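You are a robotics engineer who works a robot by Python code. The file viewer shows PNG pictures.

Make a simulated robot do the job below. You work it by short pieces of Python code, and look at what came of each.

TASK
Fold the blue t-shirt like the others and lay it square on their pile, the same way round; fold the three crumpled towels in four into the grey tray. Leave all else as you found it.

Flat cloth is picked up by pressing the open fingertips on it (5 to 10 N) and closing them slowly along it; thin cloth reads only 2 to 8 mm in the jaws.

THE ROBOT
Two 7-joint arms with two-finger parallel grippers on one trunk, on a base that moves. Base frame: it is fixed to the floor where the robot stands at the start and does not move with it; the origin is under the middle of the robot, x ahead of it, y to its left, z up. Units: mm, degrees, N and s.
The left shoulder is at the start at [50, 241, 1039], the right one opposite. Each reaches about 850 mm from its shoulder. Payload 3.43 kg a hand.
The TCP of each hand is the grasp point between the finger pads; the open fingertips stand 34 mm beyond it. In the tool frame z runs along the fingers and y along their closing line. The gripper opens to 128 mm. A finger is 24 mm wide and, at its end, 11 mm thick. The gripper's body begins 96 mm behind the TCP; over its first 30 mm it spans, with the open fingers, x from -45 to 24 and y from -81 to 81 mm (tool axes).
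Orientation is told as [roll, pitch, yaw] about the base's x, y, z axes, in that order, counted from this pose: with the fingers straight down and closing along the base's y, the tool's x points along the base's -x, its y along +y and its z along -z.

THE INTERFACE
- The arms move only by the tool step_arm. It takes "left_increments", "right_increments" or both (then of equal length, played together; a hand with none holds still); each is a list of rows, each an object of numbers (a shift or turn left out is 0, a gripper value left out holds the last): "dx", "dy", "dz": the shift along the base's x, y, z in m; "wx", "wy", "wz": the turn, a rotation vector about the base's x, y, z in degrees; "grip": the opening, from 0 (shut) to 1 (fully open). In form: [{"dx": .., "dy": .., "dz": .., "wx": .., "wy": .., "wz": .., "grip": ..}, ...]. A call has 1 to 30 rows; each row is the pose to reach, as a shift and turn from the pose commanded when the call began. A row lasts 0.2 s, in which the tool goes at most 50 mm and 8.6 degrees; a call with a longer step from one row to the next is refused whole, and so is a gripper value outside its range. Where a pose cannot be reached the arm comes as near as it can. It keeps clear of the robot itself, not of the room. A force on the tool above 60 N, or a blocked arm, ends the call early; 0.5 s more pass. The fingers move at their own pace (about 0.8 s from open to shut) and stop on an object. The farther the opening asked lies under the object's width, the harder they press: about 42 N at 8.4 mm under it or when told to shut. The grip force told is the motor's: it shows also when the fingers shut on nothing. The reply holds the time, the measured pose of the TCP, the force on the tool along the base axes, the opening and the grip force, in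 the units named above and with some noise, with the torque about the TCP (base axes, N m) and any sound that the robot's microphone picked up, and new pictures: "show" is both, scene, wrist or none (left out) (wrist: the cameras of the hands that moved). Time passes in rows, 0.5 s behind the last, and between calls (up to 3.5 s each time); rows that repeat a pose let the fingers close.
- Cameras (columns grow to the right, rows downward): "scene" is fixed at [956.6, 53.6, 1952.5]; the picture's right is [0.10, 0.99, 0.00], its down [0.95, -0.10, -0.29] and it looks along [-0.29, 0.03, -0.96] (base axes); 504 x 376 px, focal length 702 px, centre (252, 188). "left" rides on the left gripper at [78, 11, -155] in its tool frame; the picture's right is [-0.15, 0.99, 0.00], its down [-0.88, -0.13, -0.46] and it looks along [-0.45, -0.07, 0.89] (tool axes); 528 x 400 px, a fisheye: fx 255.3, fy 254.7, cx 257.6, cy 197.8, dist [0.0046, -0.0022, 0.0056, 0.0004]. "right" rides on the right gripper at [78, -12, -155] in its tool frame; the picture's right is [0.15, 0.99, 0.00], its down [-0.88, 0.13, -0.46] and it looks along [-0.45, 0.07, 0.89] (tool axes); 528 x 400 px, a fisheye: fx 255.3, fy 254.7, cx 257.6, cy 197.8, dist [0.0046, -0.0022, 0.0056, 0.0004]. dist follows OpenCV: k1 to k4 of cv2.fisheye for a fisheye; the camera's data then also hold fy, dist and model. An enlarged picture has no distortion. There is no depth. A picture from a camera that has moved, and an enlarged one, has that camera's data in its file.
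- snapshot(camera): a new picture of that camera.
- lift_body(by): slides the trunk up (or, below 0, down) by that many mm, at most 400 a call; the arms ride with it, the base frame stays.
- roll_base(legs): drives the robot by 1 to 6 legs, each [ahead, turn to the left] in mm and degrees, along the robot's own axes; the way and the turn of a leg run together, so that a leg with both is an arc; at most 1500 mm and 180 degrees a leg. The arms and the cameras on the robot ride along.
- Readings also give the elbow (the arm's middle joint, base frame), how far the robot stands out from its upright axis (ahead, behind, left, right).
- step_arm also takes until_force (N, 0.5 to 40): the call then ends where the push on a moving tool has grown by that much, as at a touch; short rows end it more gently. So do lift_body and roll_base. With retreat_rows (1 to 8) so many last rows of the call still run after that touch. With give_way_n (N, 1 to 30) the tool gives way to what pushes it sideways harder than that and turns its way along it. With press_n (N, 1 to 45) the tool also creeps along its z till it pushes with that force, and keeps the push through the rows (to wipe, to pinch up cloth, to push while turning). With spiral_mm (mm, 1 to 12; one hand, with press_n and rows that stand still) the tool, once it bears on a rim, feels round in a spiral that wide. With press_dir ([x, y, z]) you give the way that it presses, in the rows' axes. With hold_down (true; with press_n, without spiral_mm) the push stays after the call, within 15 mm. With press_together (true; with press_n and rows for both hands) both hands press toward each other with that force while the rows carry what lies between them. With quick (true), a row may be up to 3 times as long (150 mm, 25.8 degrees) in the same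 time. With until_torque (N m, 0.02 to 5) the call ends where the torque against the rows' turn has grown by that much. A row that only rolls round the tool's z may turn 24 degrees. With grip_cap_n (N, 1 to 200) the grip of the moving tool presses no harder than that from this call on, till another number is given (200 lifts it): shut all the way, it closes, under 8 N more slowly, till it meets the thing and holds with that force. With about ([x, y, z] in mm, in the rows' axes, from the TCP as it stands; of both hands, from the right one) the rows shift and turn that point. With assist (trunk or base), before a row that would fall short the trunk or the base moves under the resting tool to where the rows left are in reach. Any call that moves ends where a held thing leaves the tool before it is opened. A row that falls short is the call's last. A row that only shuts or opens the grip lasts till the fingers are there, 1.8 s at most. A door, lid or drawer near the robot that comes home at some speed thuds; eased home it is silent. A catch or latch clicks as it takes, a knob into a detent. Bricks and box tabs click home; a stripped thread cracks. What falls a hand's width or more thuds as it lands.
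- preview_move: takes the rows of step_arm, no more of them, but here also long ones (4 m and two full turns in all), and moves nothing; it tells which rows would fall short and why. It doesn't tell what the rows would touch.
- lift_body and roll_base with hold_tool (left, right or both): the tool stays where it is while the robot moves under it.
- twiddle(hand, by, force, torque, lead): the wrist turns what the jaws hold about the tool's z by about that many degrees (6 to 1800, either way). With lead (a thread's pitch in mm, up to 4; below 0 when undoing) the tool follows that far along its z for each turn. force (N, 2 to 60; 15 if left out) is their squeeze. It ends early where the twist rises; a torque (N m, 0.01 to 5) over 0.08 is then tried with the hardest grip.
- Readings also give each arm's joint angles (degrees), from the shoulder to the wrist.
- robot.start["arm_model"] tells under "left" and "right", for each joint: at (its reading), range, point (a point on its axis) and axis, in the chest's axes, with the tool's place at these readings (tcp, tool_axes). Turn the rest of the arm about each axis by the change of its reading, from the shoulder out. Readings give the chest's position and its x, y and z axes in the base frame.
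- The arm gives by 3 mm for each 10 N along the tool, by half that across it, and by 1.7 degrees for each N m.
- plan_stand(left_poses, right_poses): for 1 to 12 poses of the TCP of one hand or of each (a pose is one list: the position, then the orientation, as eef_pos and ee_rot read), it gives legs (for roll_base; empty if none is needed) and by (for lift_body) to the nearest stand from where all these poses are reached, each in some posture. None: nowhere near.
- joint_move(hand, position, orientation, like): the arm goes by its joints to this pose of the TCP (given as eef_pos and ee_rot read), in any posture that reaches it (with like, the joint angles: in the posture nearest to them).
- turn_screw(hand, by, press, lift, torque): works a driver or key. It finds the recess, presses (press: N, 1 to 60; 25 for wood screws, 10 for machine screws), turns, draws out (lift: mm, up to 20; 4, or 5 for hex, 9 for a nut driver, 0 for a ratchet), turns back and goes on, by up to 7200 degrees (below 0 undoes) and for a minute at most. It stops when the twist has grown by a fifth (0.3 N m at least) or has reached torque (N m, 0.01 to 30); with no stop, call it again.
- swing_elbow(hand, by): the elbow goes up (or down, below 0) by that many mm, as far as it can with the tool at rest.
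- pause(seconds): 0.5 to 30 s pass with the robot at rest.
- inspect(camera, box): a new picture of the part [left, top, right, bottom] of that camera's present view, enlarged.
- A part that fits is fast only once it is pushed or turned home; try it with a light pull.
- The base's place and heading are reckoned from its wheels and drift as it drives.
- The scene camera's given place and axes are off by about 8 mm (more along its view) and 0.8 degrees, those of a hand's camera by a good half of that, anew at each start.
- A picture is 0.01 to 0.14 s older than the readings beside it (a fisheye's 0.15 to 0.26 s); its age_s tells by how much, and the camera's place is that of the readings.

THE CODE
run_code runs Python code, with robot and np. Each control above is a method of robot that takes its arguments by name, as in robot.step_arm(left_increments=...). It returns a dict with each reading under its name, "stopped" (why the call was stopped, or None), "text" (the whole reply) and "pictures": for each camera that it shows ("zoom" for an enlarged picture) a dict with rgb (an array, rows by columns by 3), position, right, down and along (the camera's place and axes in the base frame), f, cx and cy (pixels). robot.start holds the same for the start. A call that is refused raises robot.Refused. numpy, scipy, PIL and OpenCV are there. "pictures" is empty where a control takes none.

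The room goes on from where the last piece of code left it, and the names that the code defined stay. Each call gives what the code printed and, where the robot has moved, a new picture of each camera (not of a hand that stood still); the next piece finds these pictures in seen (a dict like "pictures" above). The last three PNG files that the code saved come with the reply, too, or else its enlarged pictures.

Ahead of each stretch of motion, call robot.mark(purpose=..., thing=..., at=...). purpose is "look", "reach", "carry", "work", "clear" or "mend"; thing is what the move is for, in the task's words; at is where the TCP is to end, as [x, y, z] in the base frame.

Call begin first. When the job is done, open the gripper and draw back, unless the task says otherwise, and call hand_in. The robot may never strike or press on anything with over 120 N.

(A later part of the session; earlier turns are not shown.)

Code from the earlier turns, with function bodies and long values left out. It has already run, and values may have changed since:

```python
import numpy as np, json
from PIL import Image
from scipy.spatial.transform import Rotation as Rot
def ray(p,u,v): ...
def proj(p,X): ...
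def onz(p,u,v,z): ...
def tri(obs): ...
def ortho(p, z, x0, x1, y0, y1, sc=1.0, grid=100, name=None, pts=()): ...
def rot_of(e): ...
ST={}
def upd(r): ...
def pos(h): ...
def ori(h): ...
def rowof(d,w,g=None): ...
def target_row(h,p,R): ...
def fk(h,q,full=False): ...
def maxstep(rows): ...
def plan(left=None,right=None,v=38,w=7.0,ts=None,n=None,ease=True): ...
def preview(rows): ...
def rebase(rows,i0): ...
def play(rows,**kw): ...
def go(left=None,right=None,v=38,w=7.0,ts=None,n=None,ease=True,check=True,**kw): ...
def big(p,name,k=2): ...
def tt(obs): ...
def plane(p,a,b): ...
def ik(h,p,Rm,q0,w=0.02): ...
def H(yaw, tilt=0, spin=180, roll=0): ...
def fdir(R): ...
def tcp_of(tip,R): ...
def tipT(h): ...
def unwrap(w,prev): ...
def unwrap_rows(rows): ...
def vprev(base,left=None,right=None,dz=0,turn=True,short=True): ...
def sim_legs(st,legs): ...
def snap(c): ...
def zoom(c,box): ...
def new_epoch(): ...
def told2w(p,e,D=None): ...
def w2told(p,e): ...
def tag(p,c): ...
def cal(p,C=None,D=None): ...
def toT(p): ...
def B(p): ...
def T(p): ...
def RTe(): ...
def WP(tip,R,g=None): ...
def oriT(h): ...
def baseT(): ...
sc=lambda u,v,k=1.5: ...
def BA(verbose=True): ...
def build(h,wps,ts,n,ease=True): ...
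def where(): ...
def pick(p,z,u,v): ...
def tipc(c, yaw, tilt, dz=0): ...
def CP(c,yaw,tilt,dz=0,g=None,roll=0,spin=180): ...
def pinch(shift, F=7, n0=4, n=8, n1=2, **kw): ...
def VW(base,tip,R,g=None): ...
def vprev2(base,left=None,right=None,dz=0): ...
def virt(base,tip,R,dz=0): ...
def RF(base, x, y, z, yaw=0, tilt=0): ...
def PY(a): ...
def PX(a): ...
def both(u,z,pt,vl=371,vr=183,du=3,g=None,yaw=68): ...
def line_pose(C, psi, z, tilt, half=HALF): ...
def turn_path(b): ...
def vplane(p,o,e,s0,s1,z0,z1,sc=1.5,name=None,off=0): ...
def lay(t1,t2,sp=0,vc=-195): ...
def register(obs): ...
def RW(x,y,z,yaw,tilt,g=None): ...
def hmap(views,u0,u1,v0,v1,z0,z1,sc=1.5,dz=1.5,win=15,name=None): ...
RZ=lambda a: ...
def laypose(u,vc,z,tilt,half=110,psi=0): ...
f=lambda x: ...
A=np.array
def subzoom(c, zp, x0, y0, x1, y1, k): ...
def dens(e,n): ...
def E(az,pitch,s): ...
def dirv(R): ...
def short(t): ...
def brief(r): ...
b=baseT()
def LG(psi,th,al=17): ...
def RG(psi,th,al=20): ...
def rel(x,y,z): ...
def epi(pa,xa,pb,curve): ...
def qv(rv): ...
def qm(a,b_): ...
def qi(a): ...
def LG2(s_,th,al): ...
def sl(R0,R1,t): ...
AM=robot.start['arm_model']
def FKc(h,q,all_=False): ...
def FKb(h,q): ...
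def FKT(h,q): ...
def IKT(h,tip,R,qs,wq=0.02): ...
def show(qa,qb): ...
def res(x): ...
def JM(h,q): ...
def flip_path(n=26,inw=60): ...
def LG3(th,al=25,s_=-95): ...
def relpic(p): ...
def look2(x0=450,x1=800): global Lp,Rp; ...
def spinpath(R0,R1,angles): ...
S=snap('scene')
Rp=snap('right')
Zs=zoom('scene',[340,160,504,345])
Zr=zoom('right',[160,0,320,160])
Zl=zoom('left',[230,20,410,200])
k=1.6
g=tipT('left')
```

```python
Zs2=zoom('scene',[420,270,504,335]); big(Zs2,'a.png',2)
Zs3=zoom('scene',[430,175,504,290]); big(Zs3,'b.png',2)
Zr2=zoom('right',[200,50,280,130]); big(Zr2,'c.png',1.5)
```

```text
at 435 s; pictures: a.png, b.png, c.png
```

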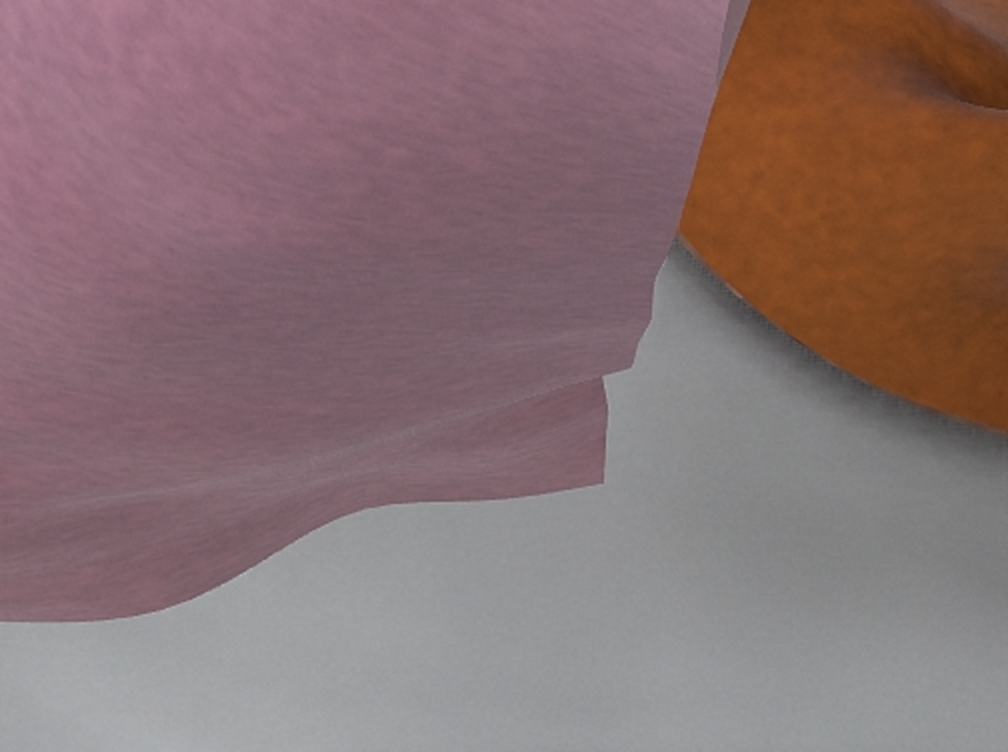

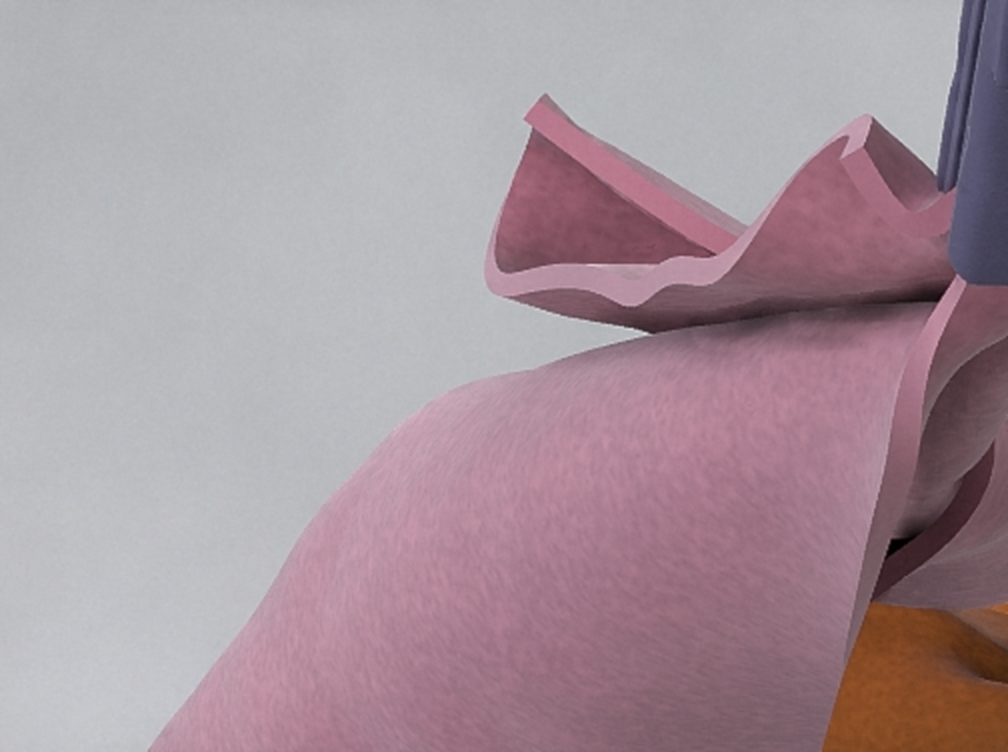

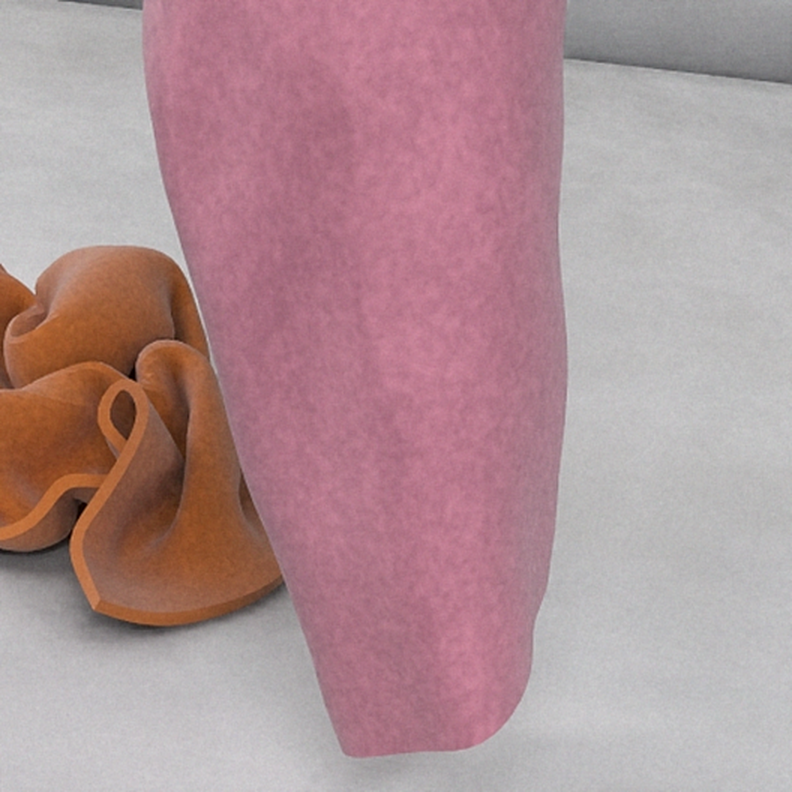

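```python
print(AM['left']['range'])
q=A(ST['left_joint angles'])
for th in (30,22,15):
  for tip in [(730,450,1312),(720,470,1320),(700,480,1330)]:
    L=[(A(tipT('left'))*(1-s)+A(tip)*s,RZ(21)*PY(30+(th-30)*s)*H(69-175*s,0,0)) for s in np.linspace(0.1,1,10)]
    qq=q.copy()
    for t_,R_ in L: qq,e=IKT('left',t_,R_,qq)
    print(th,tip,short(vprev2(b,left=L)),qq.round(0),round(e,1))
```

```text
[[-66.0, 170.0], [-23.0, 147.0], [-147.0, 147.0], [2.0, 144.0], [-164.0, 164.0], [-115.0, 115.0], [-172.0, 172.0]]
30 (730, 450, 1312) OK [ 132.    7.  -77.   57.   92. -108.  -54.] 0.0
30 (720, 470, 1320) OK [ 132.   10.  -77.   58.   92. -109.  -56.] 0.0
30 (700, 480, 1330) OK [ 133.   13.  -75.   61.   93. -112.  -55.] 0.0
22 (730, 450, 1312) OK [ 132.   -0.  -77.   39.   94. -113.  -63.] 0.0
22 (720, 470, 1320) OK [ 133.    3.  -77.   41.   94. -115.  -65.] 0.0
22 (700, 480, 1330) OK [ 135.    7.  -80.   45.   98. -115.  -63.] 0.0
15 (730, 450, 1312) left hand would fall short: row 10 (row 10: the arm would meet the robot's body; short by 1.0 mm and 11.0 degrees; the last pose is in reach with the trunk moved by 50.0 mm) [ 137.  -14. -118.    9.  131. -115.  -81.] 2.2
15 (720, 470, 1320) OK [ 139.  -11. -126.   11.  138. -115.  -83.] 1.1
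15 (700, 480, 1330) OK [ 142.   -4. -111.   23.  126. -115.  -78.] 0.1
at 435 s; pictures: scene
```

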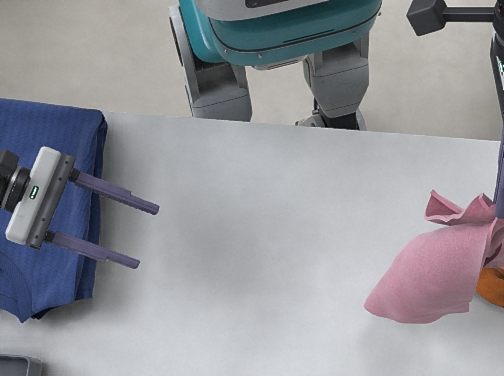

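```python
tipL=A([730,450,1314.])
L=[WP(tipL,RZ(21)*PY(30-6*s)*H(69-170*s,0,0)) for s in (0.25,0.5,0.75,1)]
robot.mark(purpose='work',thing='pink towel',at=[float(x) for x in L[-1][0]])
go(left=L,w=7.3)
where()
```

```text
t 439.9 stopped: None []
left tip [ 729.9  450.6 1313.8] dir [ 0.38  0.15 -0.91] w 2.4 F [1.3, -1.2, -0.6] q [133.1, 1.8, -79.4, 43.6, 95.5, -111.5, -56.0]
right tip [720.1  60.1 990.1] dir [ 0.2   0.93 -0.32] w 69.6 F [2.5, -3.5, -1.2] q [127.3, 119.8, -128.4, 116.4, -42.0, 58.5, -73.5]
base [247.2 214.2  21. ] chest z 1158.2
at 440 s; pictures: scene, left
```

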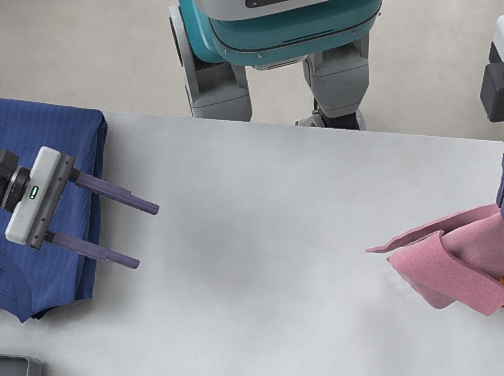

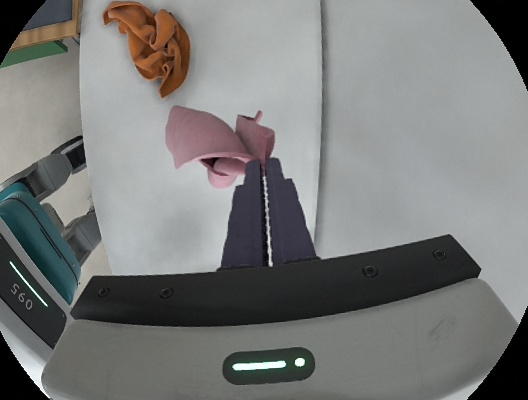

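```python
S=snap('scene'); Rp=snap('right'); Lp=snap('left')
Zs=zoom('scene',[300,130,504,340]); Zr=zoom('right',[160,0,320,160]); Zl=zoom('left',[160,40,400,280])
for z,n in ((Zs,'a.png'),(Zr,'b.png'),(Zl,'c.png')): big(z,n,1.6)
```

```text
at 442 s; pictures: a.png, b.png, c.png
```

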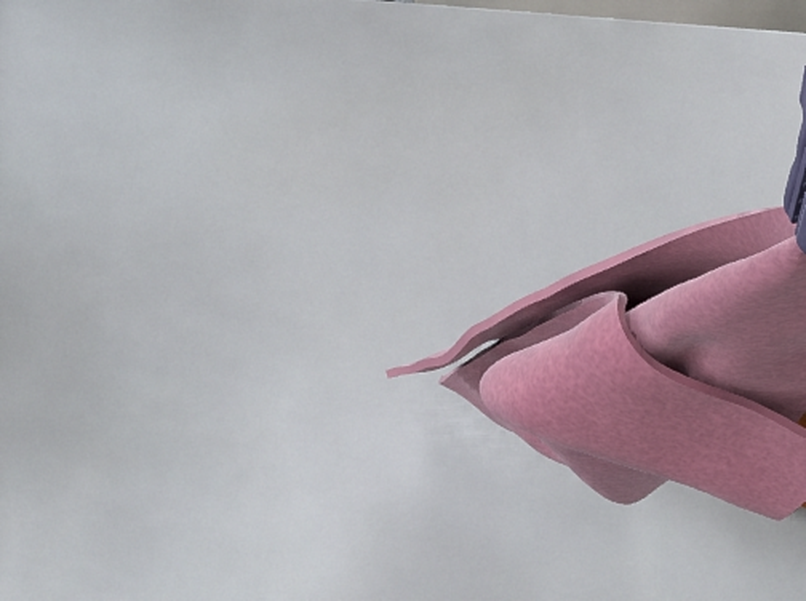

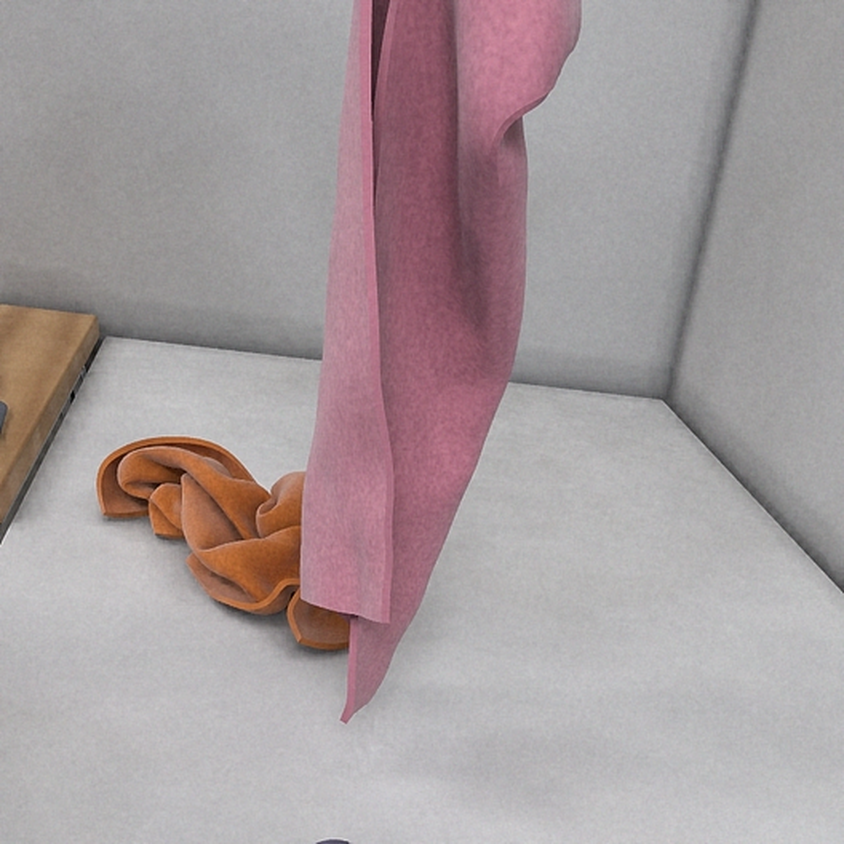

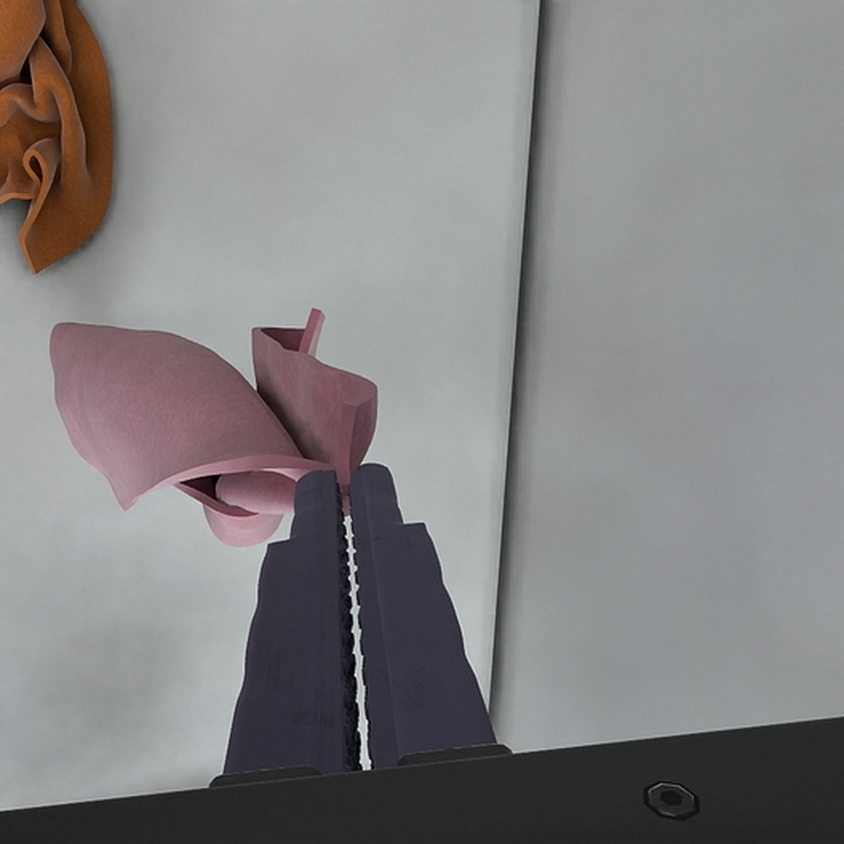

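```python
k=1.6
print('corner',tt([(Zs,388/k,373/k),(Zr,387/k,622/k),(Zl,128/k,510/k)]))
print('corner R+L',tt([(Zr,387/k,622/k),(Zl,128/k,510/k)]))
print('corner S+R',tt([(Zs,388/k,373/k),(Zr,387/k,622/k)]))
print('diag',tt([(Zs,441/k,381/k),(Zr,345/k,720/k)]))
print('fold',tt([(Zr,302/k,598/k),(Zl,55/k,328/k)]))
ZrA,ZlA,ZsA=Zr,Zl,Zs
# swing check
for i in range(3):
    z=zoom('right',[200,80,280,160]); Image.fromarray(z['rgb']).save('abc'[i]+'.png')
```

```text
corner (array([717., 365., 915.]), [4.0, 3.2, 3.7])
corner R+L (array([716., 362., 916.]), [2.3, 2.3])
corner S+R (array([716., 370., 911.]), [1.7, 1.7])
diag (array([700., 411., 833.]), [3.8, 3.8])
fold (array([677., 501., 864.]), [4.4, 4.4])
at 443 s; pictures: a.png, b.png, c.png
```

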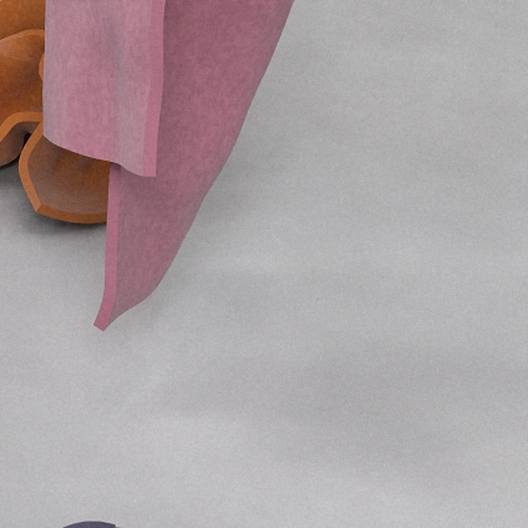

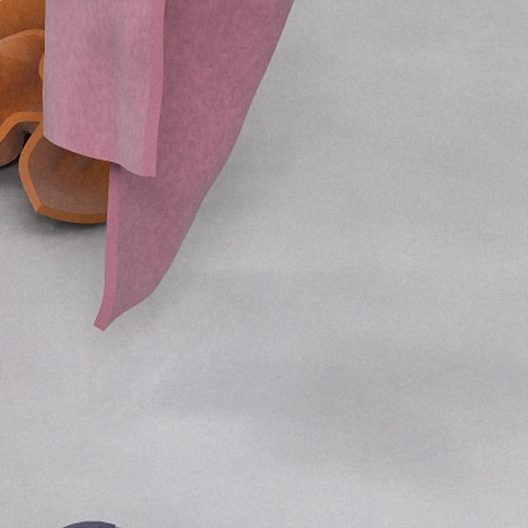

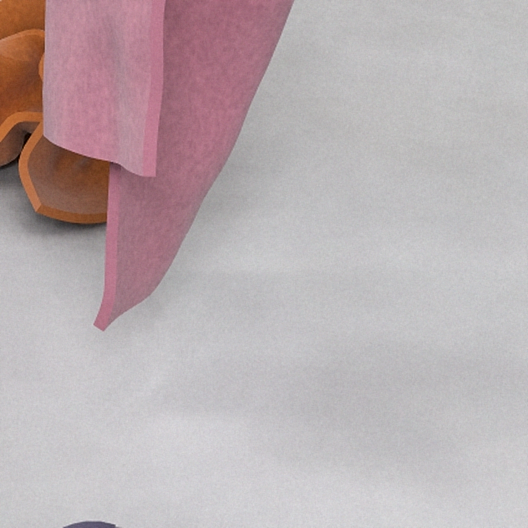

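```python
RGc=H(96,80)
tg=A([712,392,927.]); d=dirv(RGc); pre=tg-75*d
print(d,pre,short(vprev2(b,right=[((722,190,965),H(88,76)),(pre,RGc),(tg,RGc)])))
robot.mark(purpose='reach',thing='second corner of the pink towel',at=[float(x) for x in B(tcp_of(pre,RGc))])
go(right=[WP((724,190,965),H(88,77),50),WP(pre,RGc,36)])
where()
Zr=zoom('right',[170,40,370,240]); big(Zr,'a.png',1.6)
Zs=zoom('scene',[300,190,440,295]); big(Zs,'b.png',1.6)
Zl=zoom('left',[160,100,280,220]); big(Zl,'c.png',1.6)
```

```text
[-0.10294044  0.97941287 -0.17364818] [719.72053308 318.54403452 940.02361333] OK
t 446.1 stopped: None []
left tip [ 730.1  450.6 1313.8] dir [ 0.38  0.15 -0.91] w 2.4 F [0.0, -1.5, -1.2] q [133.1, 2.0, -79.5, 43.8, 95.6, -111.3, -56.2]
right tip [720.1 318.  940.3] dir [-0.1   0.98 -0.17] w 36.4 F [2.7, -3.2, -2.4] q [85.7, 60.8, -117.3, 104.6, 20.5, 32.4, -130.8]
base [247.2 214.2  21. ] chest z 1157.9
at 446 s; pictures: scene, right, a.png, b.png, c.png
```

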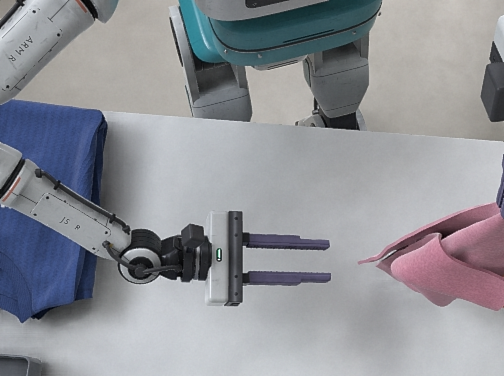

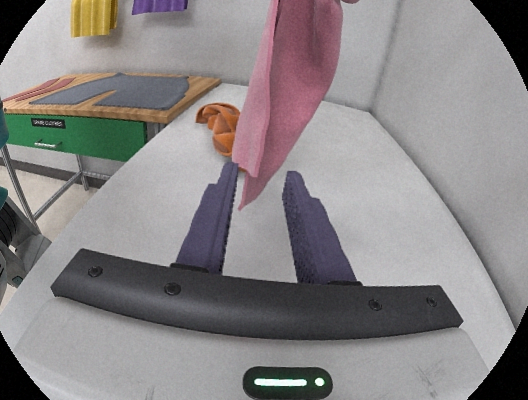

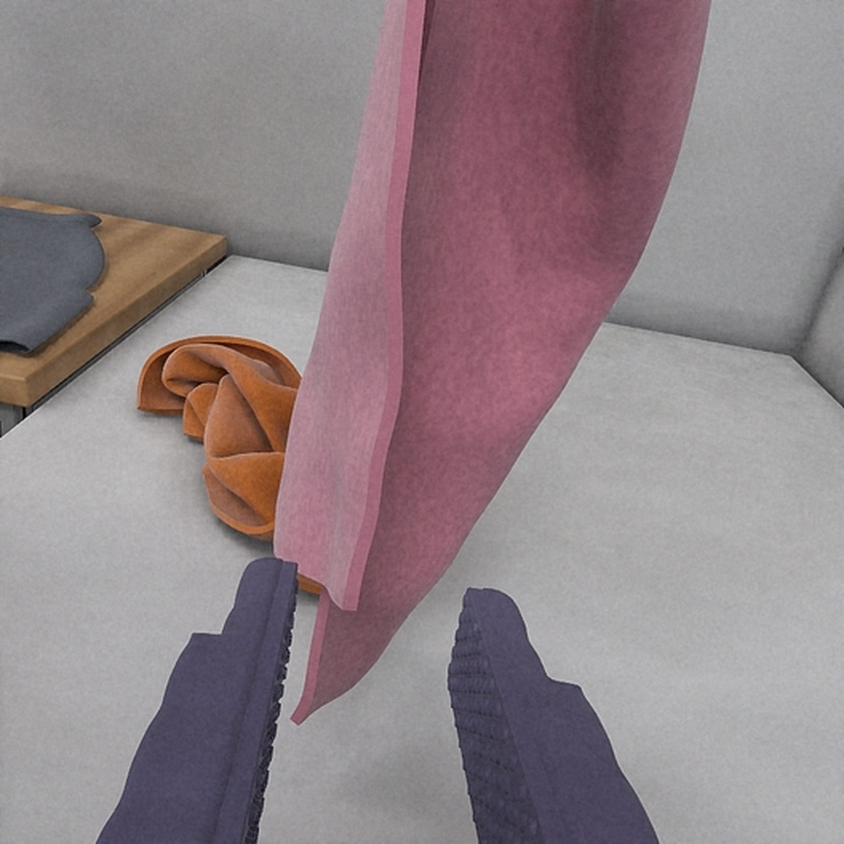

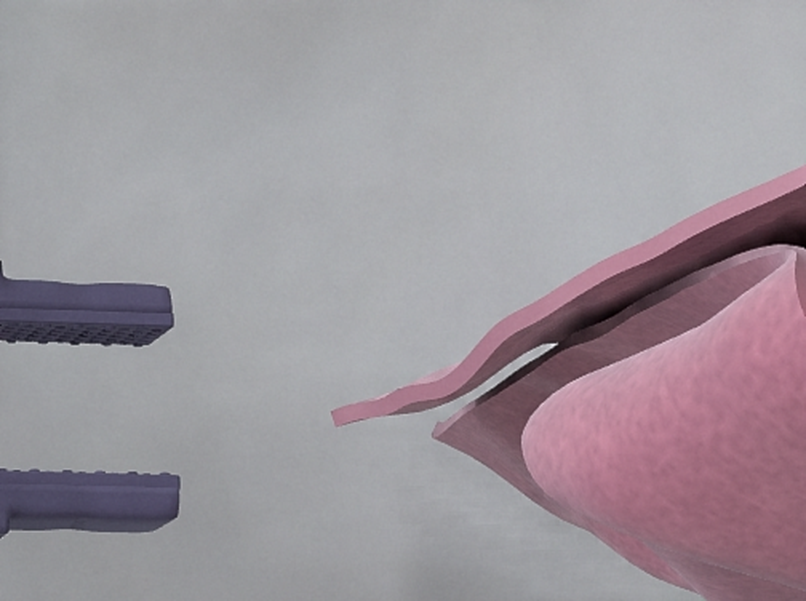

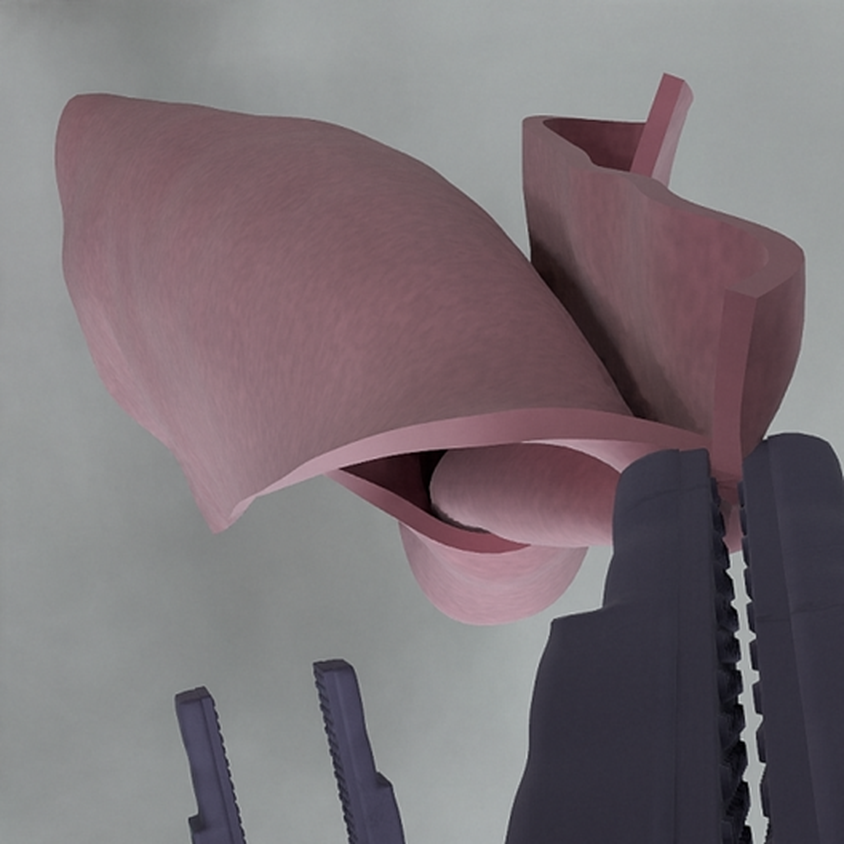

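```python
print('R+L',tt([(Zr,350/k,608/k),(Zl,222/k,531/k)]))
print('R+S',tt([(Zr,350/k,608/k),(Zs,334/k,419/k)]))
print('R+R',tt([(Zr,350/k,608/k),(ZrA,386/k,622/k)]))
print('near fingertip S+L',tt([(Zs,172/k,305/k),(Zl,195/k,690/k)]),'far',tt([(Zs,179/k,495/k),(Zl,335/k,662/k)]))
print('corner S+L',tt([(Zs,334/k,419/k),(Zl,222/k,531/k)]))
print('diag',tt([(Zr,296/k,722/k),(Zs,436/k,432/k)]))
```

```text
R+L (array([715., 365., 914.]), [1.8, 1.8])
R+S (array([717., 370., 909.]), [4.6, 4.6])
R+R (array([713., 362., 916.]), [0.1, 0.1])
near fingertip S+L (array([701., 321., 947.]), [2.7, 2.7]) far (array([749., 324., 946.]), [3.2, 3.2])
corner S+L (array([720., 367., 912.]), [3.7, 3.7])
diag (array([702., 410., 831.]), [5.2, 5.2])
at 446 s; pictures: none, as the robot has not moved
```

```python
tg=A([711,390,926.])
robot.mark(purpose='reach',thing='second corner of the pink towel',at=[float(x) for x in B(tcp_of(tg,RGc))])
go(right=[WP(tg,RGc,36)],v=25)
play({'right':[rowof([0,0,0],[0,0,0],g) for g in (0.18,0.08,0,0)]})
where()
Zr=zoom('right',[190,90,330,230]); big(Zr,'a.png',1.3)
Zl=zoom('left',[160,100,280,220]); big(Zl,'c.png',1.3)
Rb=Rot.from_euler('z',b[2],degrees=True)
torel=lambda p: Rb.inv().apply(A(p)-[b[0],b[1],0])
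print(torel(tipT('left')),torel(tipT('right')),np.linalg.norm(tipT('left')-tipT('right')))
```

```text
t 447.6 stopped: None []
t 453.9 stopped: None []
left tip [ 730.1  450.6 1313.8] dir [ 0.38  0.15 -0.91] w 2.4 F [0.4, -1.2, -1.4] q [133.1, 2.0, -79.5, 43.7, 95.6, -111.3, -56.2]
right tip [710.7 390.4 925.7] dir [-0.11  0.98 -0.18] w 3.6 F [0.8, -0.7, -3.3] q [80.8, 49.3, -112.5, 101.0, 27.0, 24.9, -136.4]
base [247.2 214.2  21. ] chest z 1157.9
[ 535.58796125   47.65304309 1313.76344302] [495.87937653  -1.5520767  925.72442802] 393.15670244790016
at 454 s; pictures: scene, right, a.png, c.png
```

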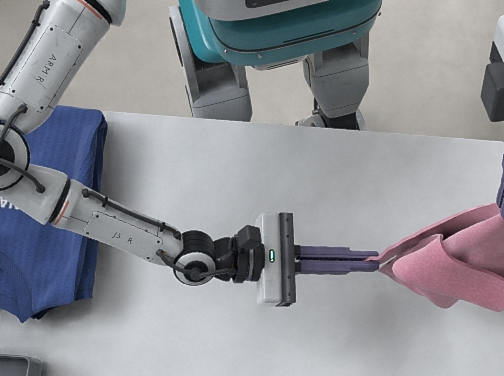

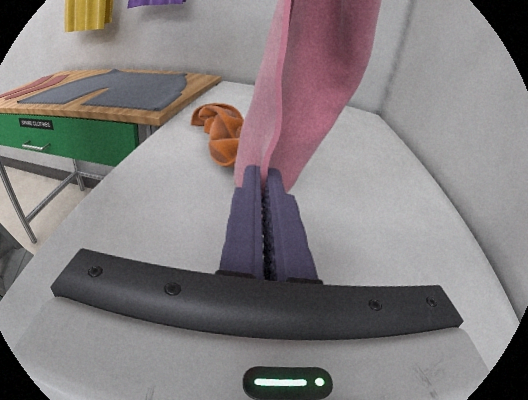

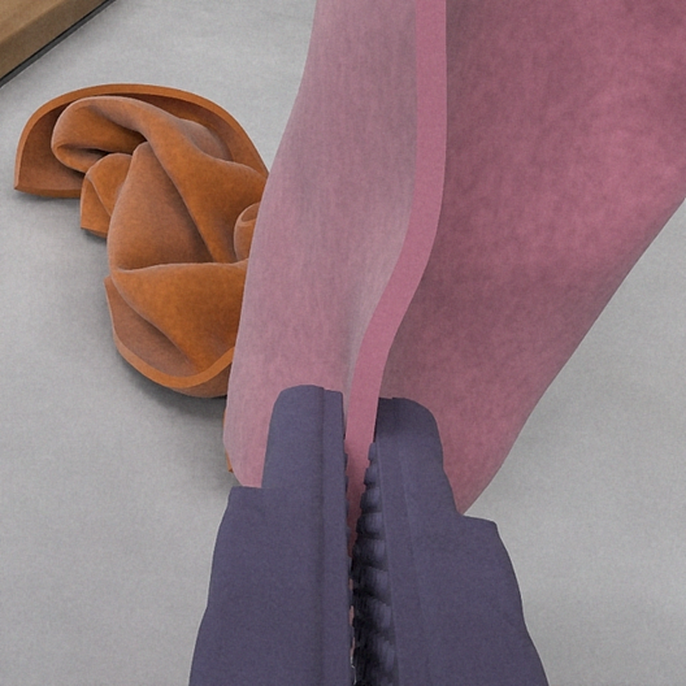

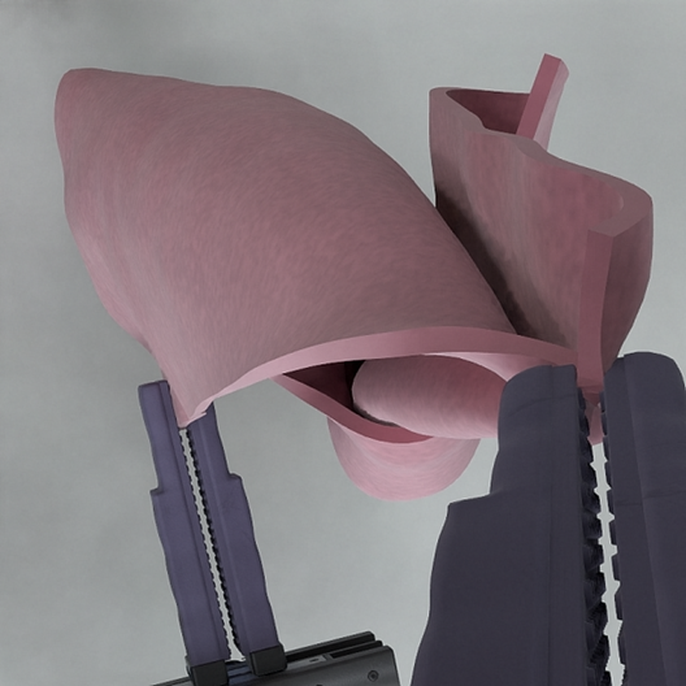

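```python
RLa=oriT('left'); RRa=oriT('right')
def swing(thL,thR,al=12):
    Ls=[];Rs=[]
    for s,phi,zl in ((0.2,25,1312),(0.42,45,1305),(0.62,62,1275),(0.82,76,1225),(1,86.5,1175)):
        xl=535+25*s; yl=48+7*s; r=384
        Ls.append((rel(xl,yl,zl),sl(RLa,H(11,thL,0),s)))
        Rs.append((rel(496+64*s,yl-r*np.sin(np.radians(phi)),zl-r*np.cos(np.radians(phi))),sl(RRa,RG(21,thR,al),s)))
    return Ls,Rs
for thL,thR in((25,32),(32,32),(32,40),(40,45)):
    Ls,Rs=swing(thL,thR)
    path=[(530,1108),(500,1092),(520,1070),(565,1062),(610,1045),(665,1000),(708,955),(712,925),(660,915),(608,875),(577,832)]
    L2=[(rel(x-8,55,z+5),H(11,thL,0)) for x,z in path]; R2=[(rel(x,-330,z),RG(21,thR,12)) for x,z in path]
    print(thL,thR,short(vprev2(b,left=Ls+L2)),'|',short(vprev2(b,right=Rs+R2)))
q=A(ST['right_joint angles'])
Ls,Rs=swing(32,32)
for t_,R_ in Rs: q,e=IKT('right',t_,R_,q); print(q.round(0),round(e,1))
```

```text
25 32 OK | OK
32 32 OK | OK
32 40 OK | OK
40 45 OK | OK
[ 112.   59. -136.  105.   10.   30. -117.] 0.0
[ 139.   66. -147.  101.  -21.   43.  -89.] 0.0
[ 151.   64. -147.   94.  -36.   56.  -80.] 0.0
[ 157.   58. -147.   91.  -45.   60.  -76.] 0.0
[ 159.   52. -147.   93.  -54.   61.  -72.] 0.0
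at 454 s; pictures: scene
```

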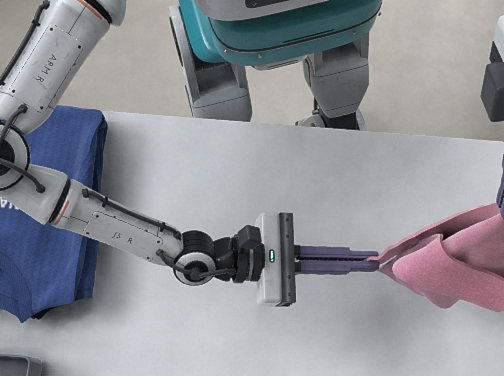

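```python
Ls,Rs=swing(28,34)
robot.mark(purpose='work',thing='pink towel',at=[float(x) for x in B(tcp_of(*Rs[-1]))])
go(left=[WP(*x) for x in Ls],right=[WP(*x) for x in Rs],v=34)
where()
```

```text
t 457.7 stopped: None []
left tip [ 749.5  465.8 1175.2] dir [ 0.46  0.09 -0.88] w 2.4 F [0.3, 0.8, -1.3] q [119.1, 20.7, -83.0, 82.0, 92.5, -93.4, 53.0]
right tip [ 888.   108.5 1151.6] dir [ 0.43  0.4  -0.81] w 3.6 F [3.8, -1.5, -1.5] q [143.7, 62.3, -121.0, 94.8, -70.4, 70.2, -64.3]
base [247.2 214.2  21. ] chest z 1157.6
at 458 s; pictures: scene, right, left
```

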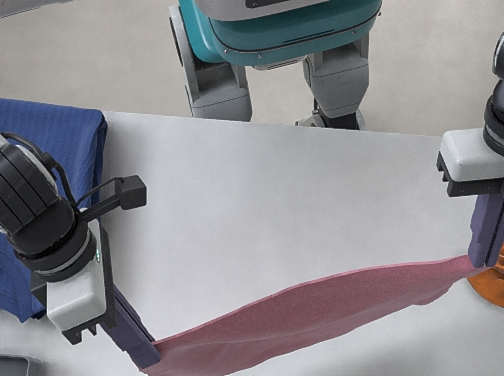

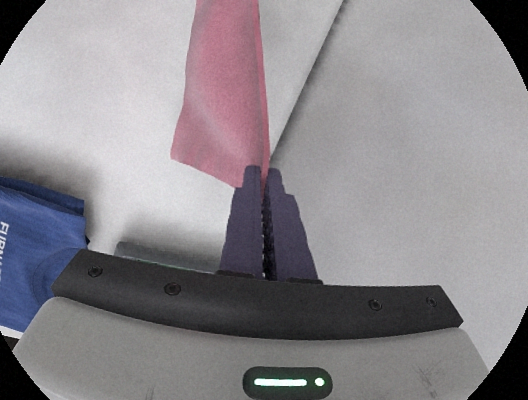

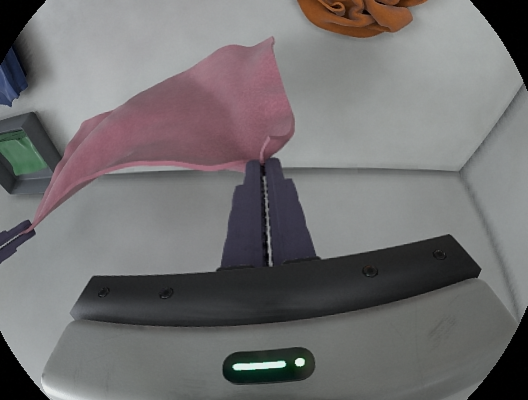

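```python
look2()
```

```text
at 460 s; pictures: a.png, b.png, c.png
```

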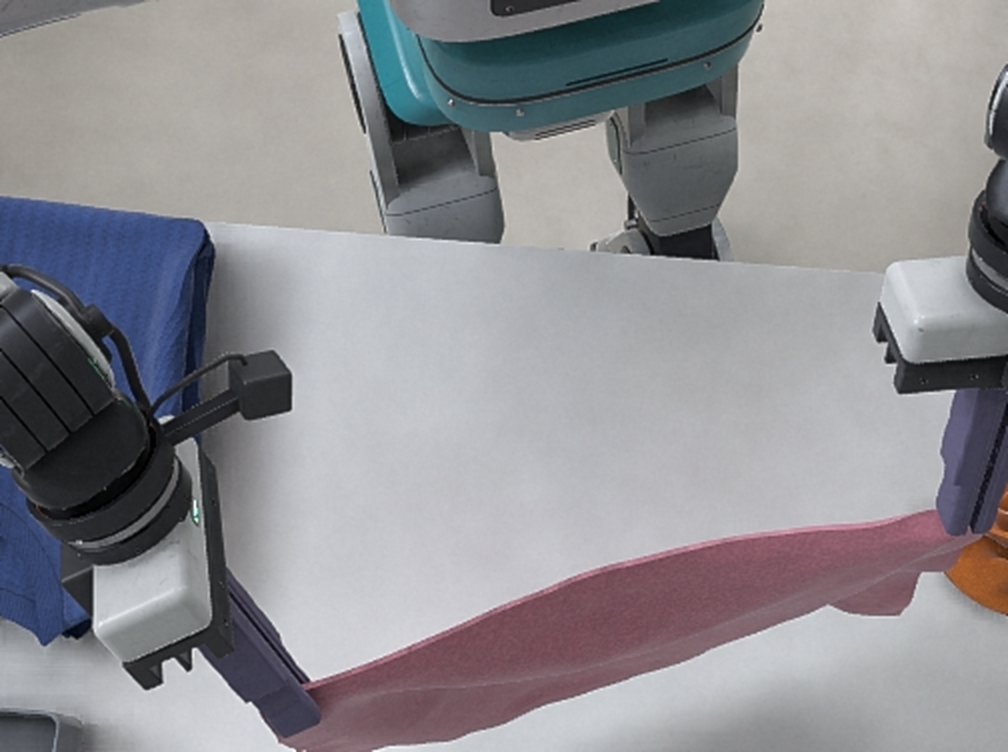

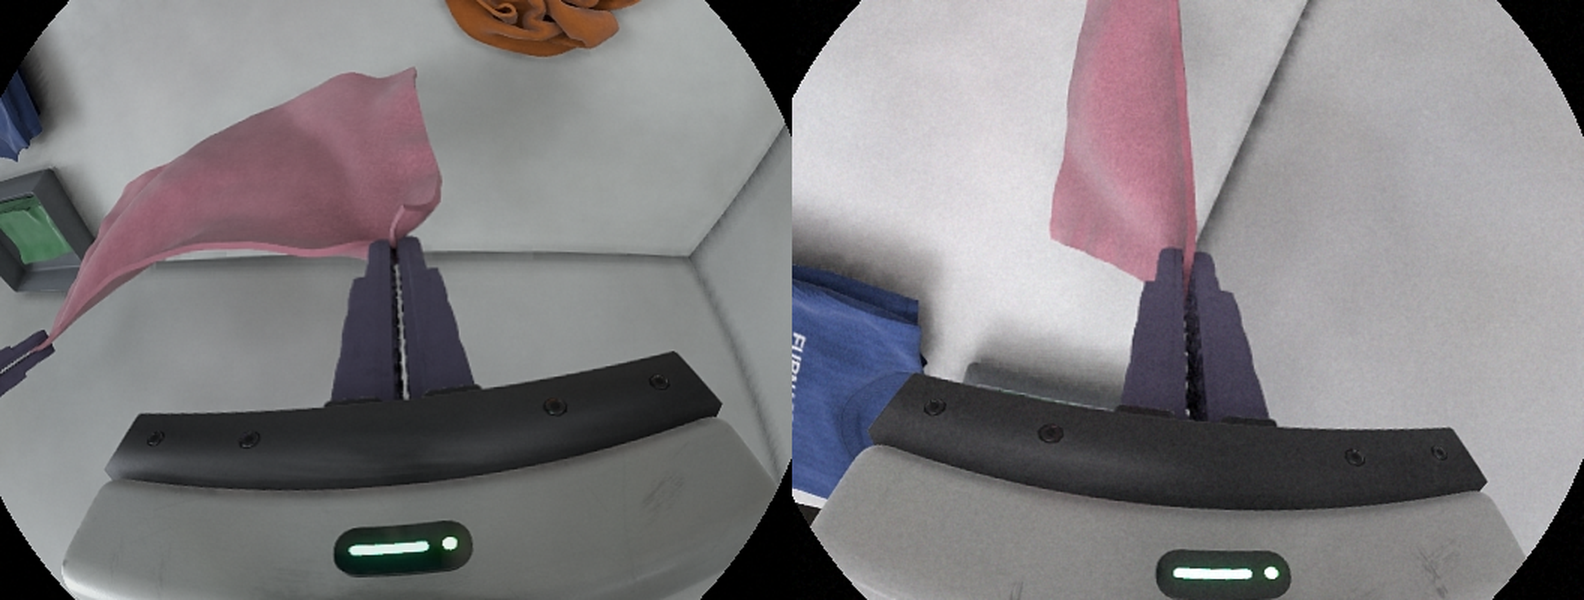

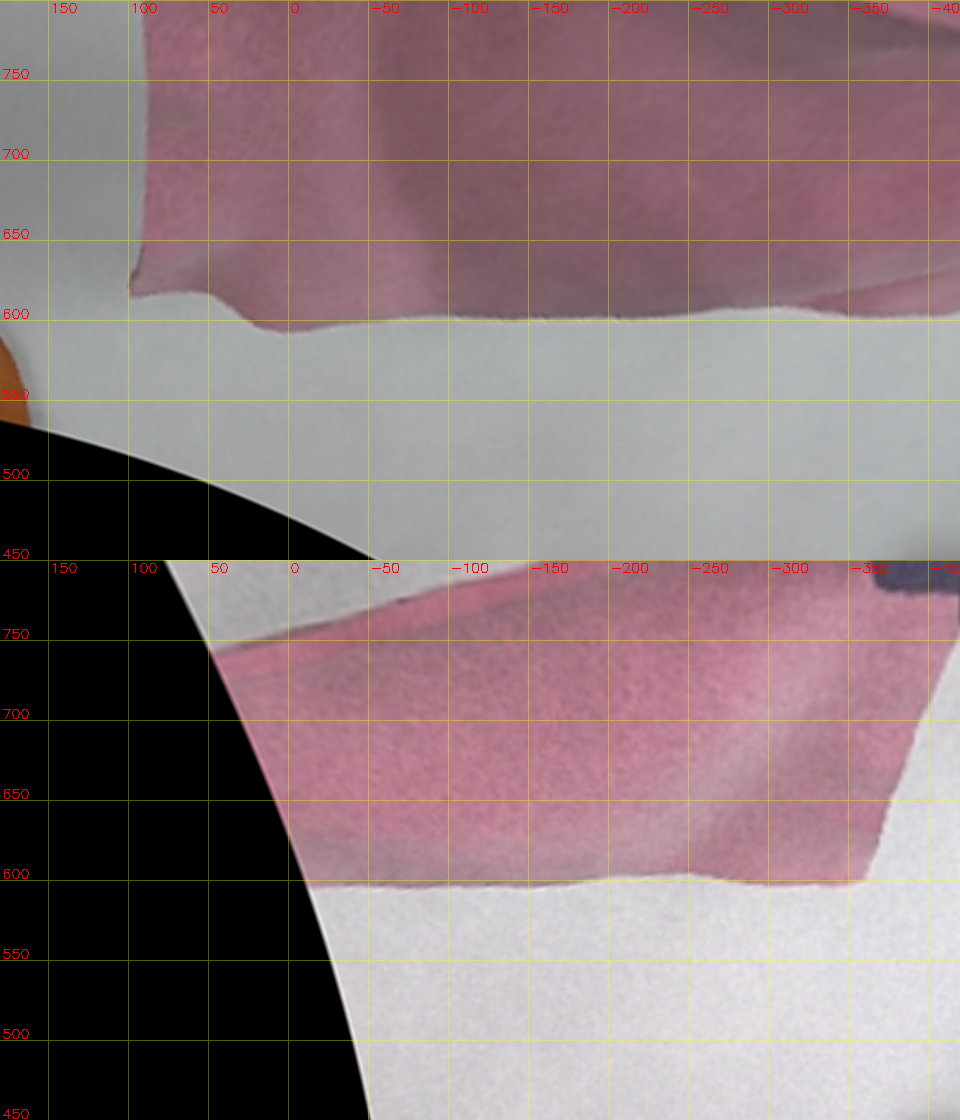

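```python
S=snap('scene')
X,e=tt([(Lp,414/1.5,68/1.5),(S,903/2,613/2)]); print('BL',torel(X).round(0),e)
zl=zoom('left',[40,90,140,190]); big(zl,'a.png',1.3)
zl2=zoom('left',[200,20,340,180]); big(zl2,'b.png',1.3)
P=relpic(Rp)
for z in (850,860,870,880,890): print(z,onz(P,(1052-792)/1.5,238/1.5,z).round(0),(proj(relpic(zl),onz(P,(1052-792)/1.5,238/1.5,z))*1.3).round(0))
print(torel(tipT('left')),torel(tipT('right')))
```

```text
BL [596. 100. 861.] [2.8, 2.8]
850 [ 588. -355.  850.] [397. 302.]
860 [ 584. -353.  860.] [386. 308.]
870 [ 581. -352.  870.] [374. 314.]
880 [ 578. -351.  880.] [362. 321.]
890 [ 575. -350.  890.] [349. 327.]
[ 559.0885777    54.87522665 1175.20786928] [ 560.36870567 -328.31551887 1151.59756249]
at 460 s; pictures: a.png, b.png
```

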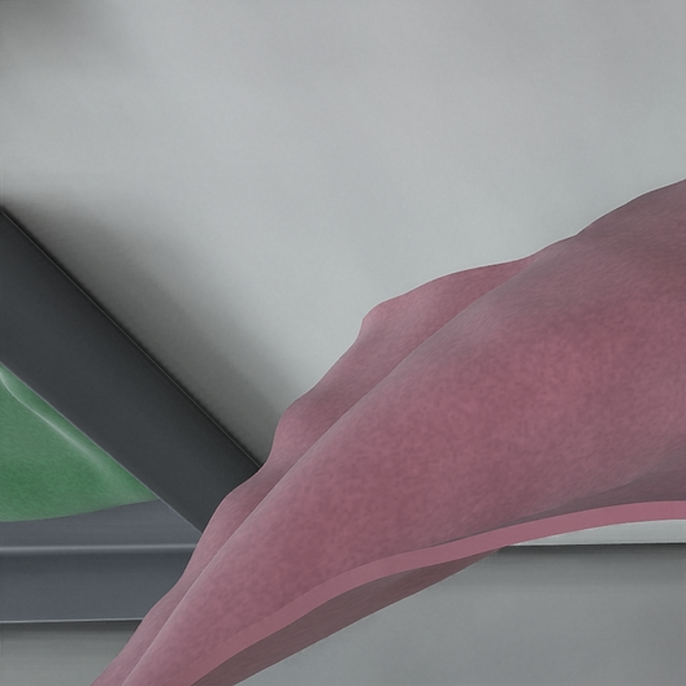

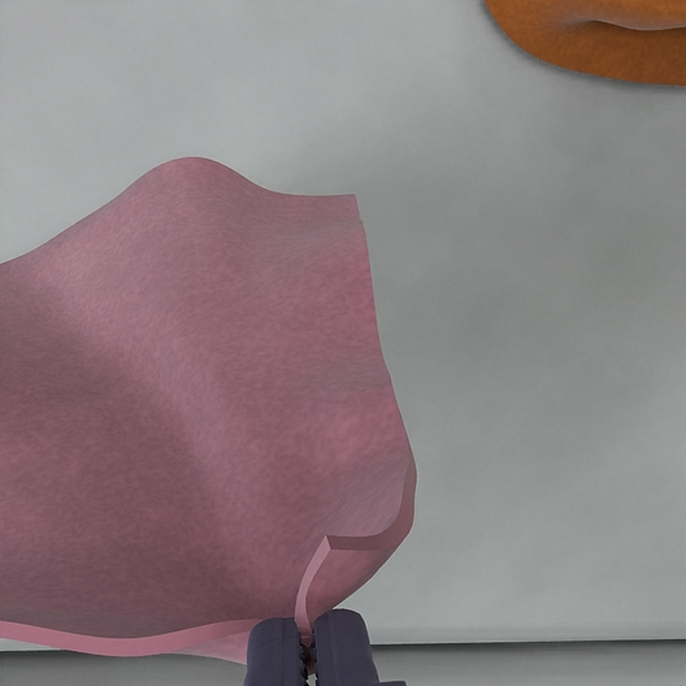

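```python
path=[(530,1104),(500,1089),(520,1068),(565,1060),(610,1043),(665,1000)]
L=[WP(rel(x-12,55,z+25),H(11,28,0)) for x,z in path]; R=[WP(rel(x,-333,z),RG(21,34,12)) for x,z in path]
robot.mark(purpose='work',thing='pink towel',at=[float(x) for x in R[-1][0]])
go(left=L,right=R,v=22)
where(); look2()
```

```text
t 464.0 stopped: None []
left tip [ 837.4  499.4 1025.2] dir [ 0.46  0.09 -0.89] w 2.4 F [0.4, 0.0, 0.4] q [103.9, 17.3, -92.3, 72.7, 81.9, -76.6, 47.4]
right tip [987.6 141.6 999.4] dir [ 0.43  0.39 -0.81] w 3.6 F [3.6, -1.4, -1.4] q [118.5, 52.8, -123.0, 80.2, -72.0, 48.1, -72.2]
base [247.2 214.2  21. ] chest z 1158.6
at 464 s; pictures: scene, right, left, a.png, b.png, c.png
```

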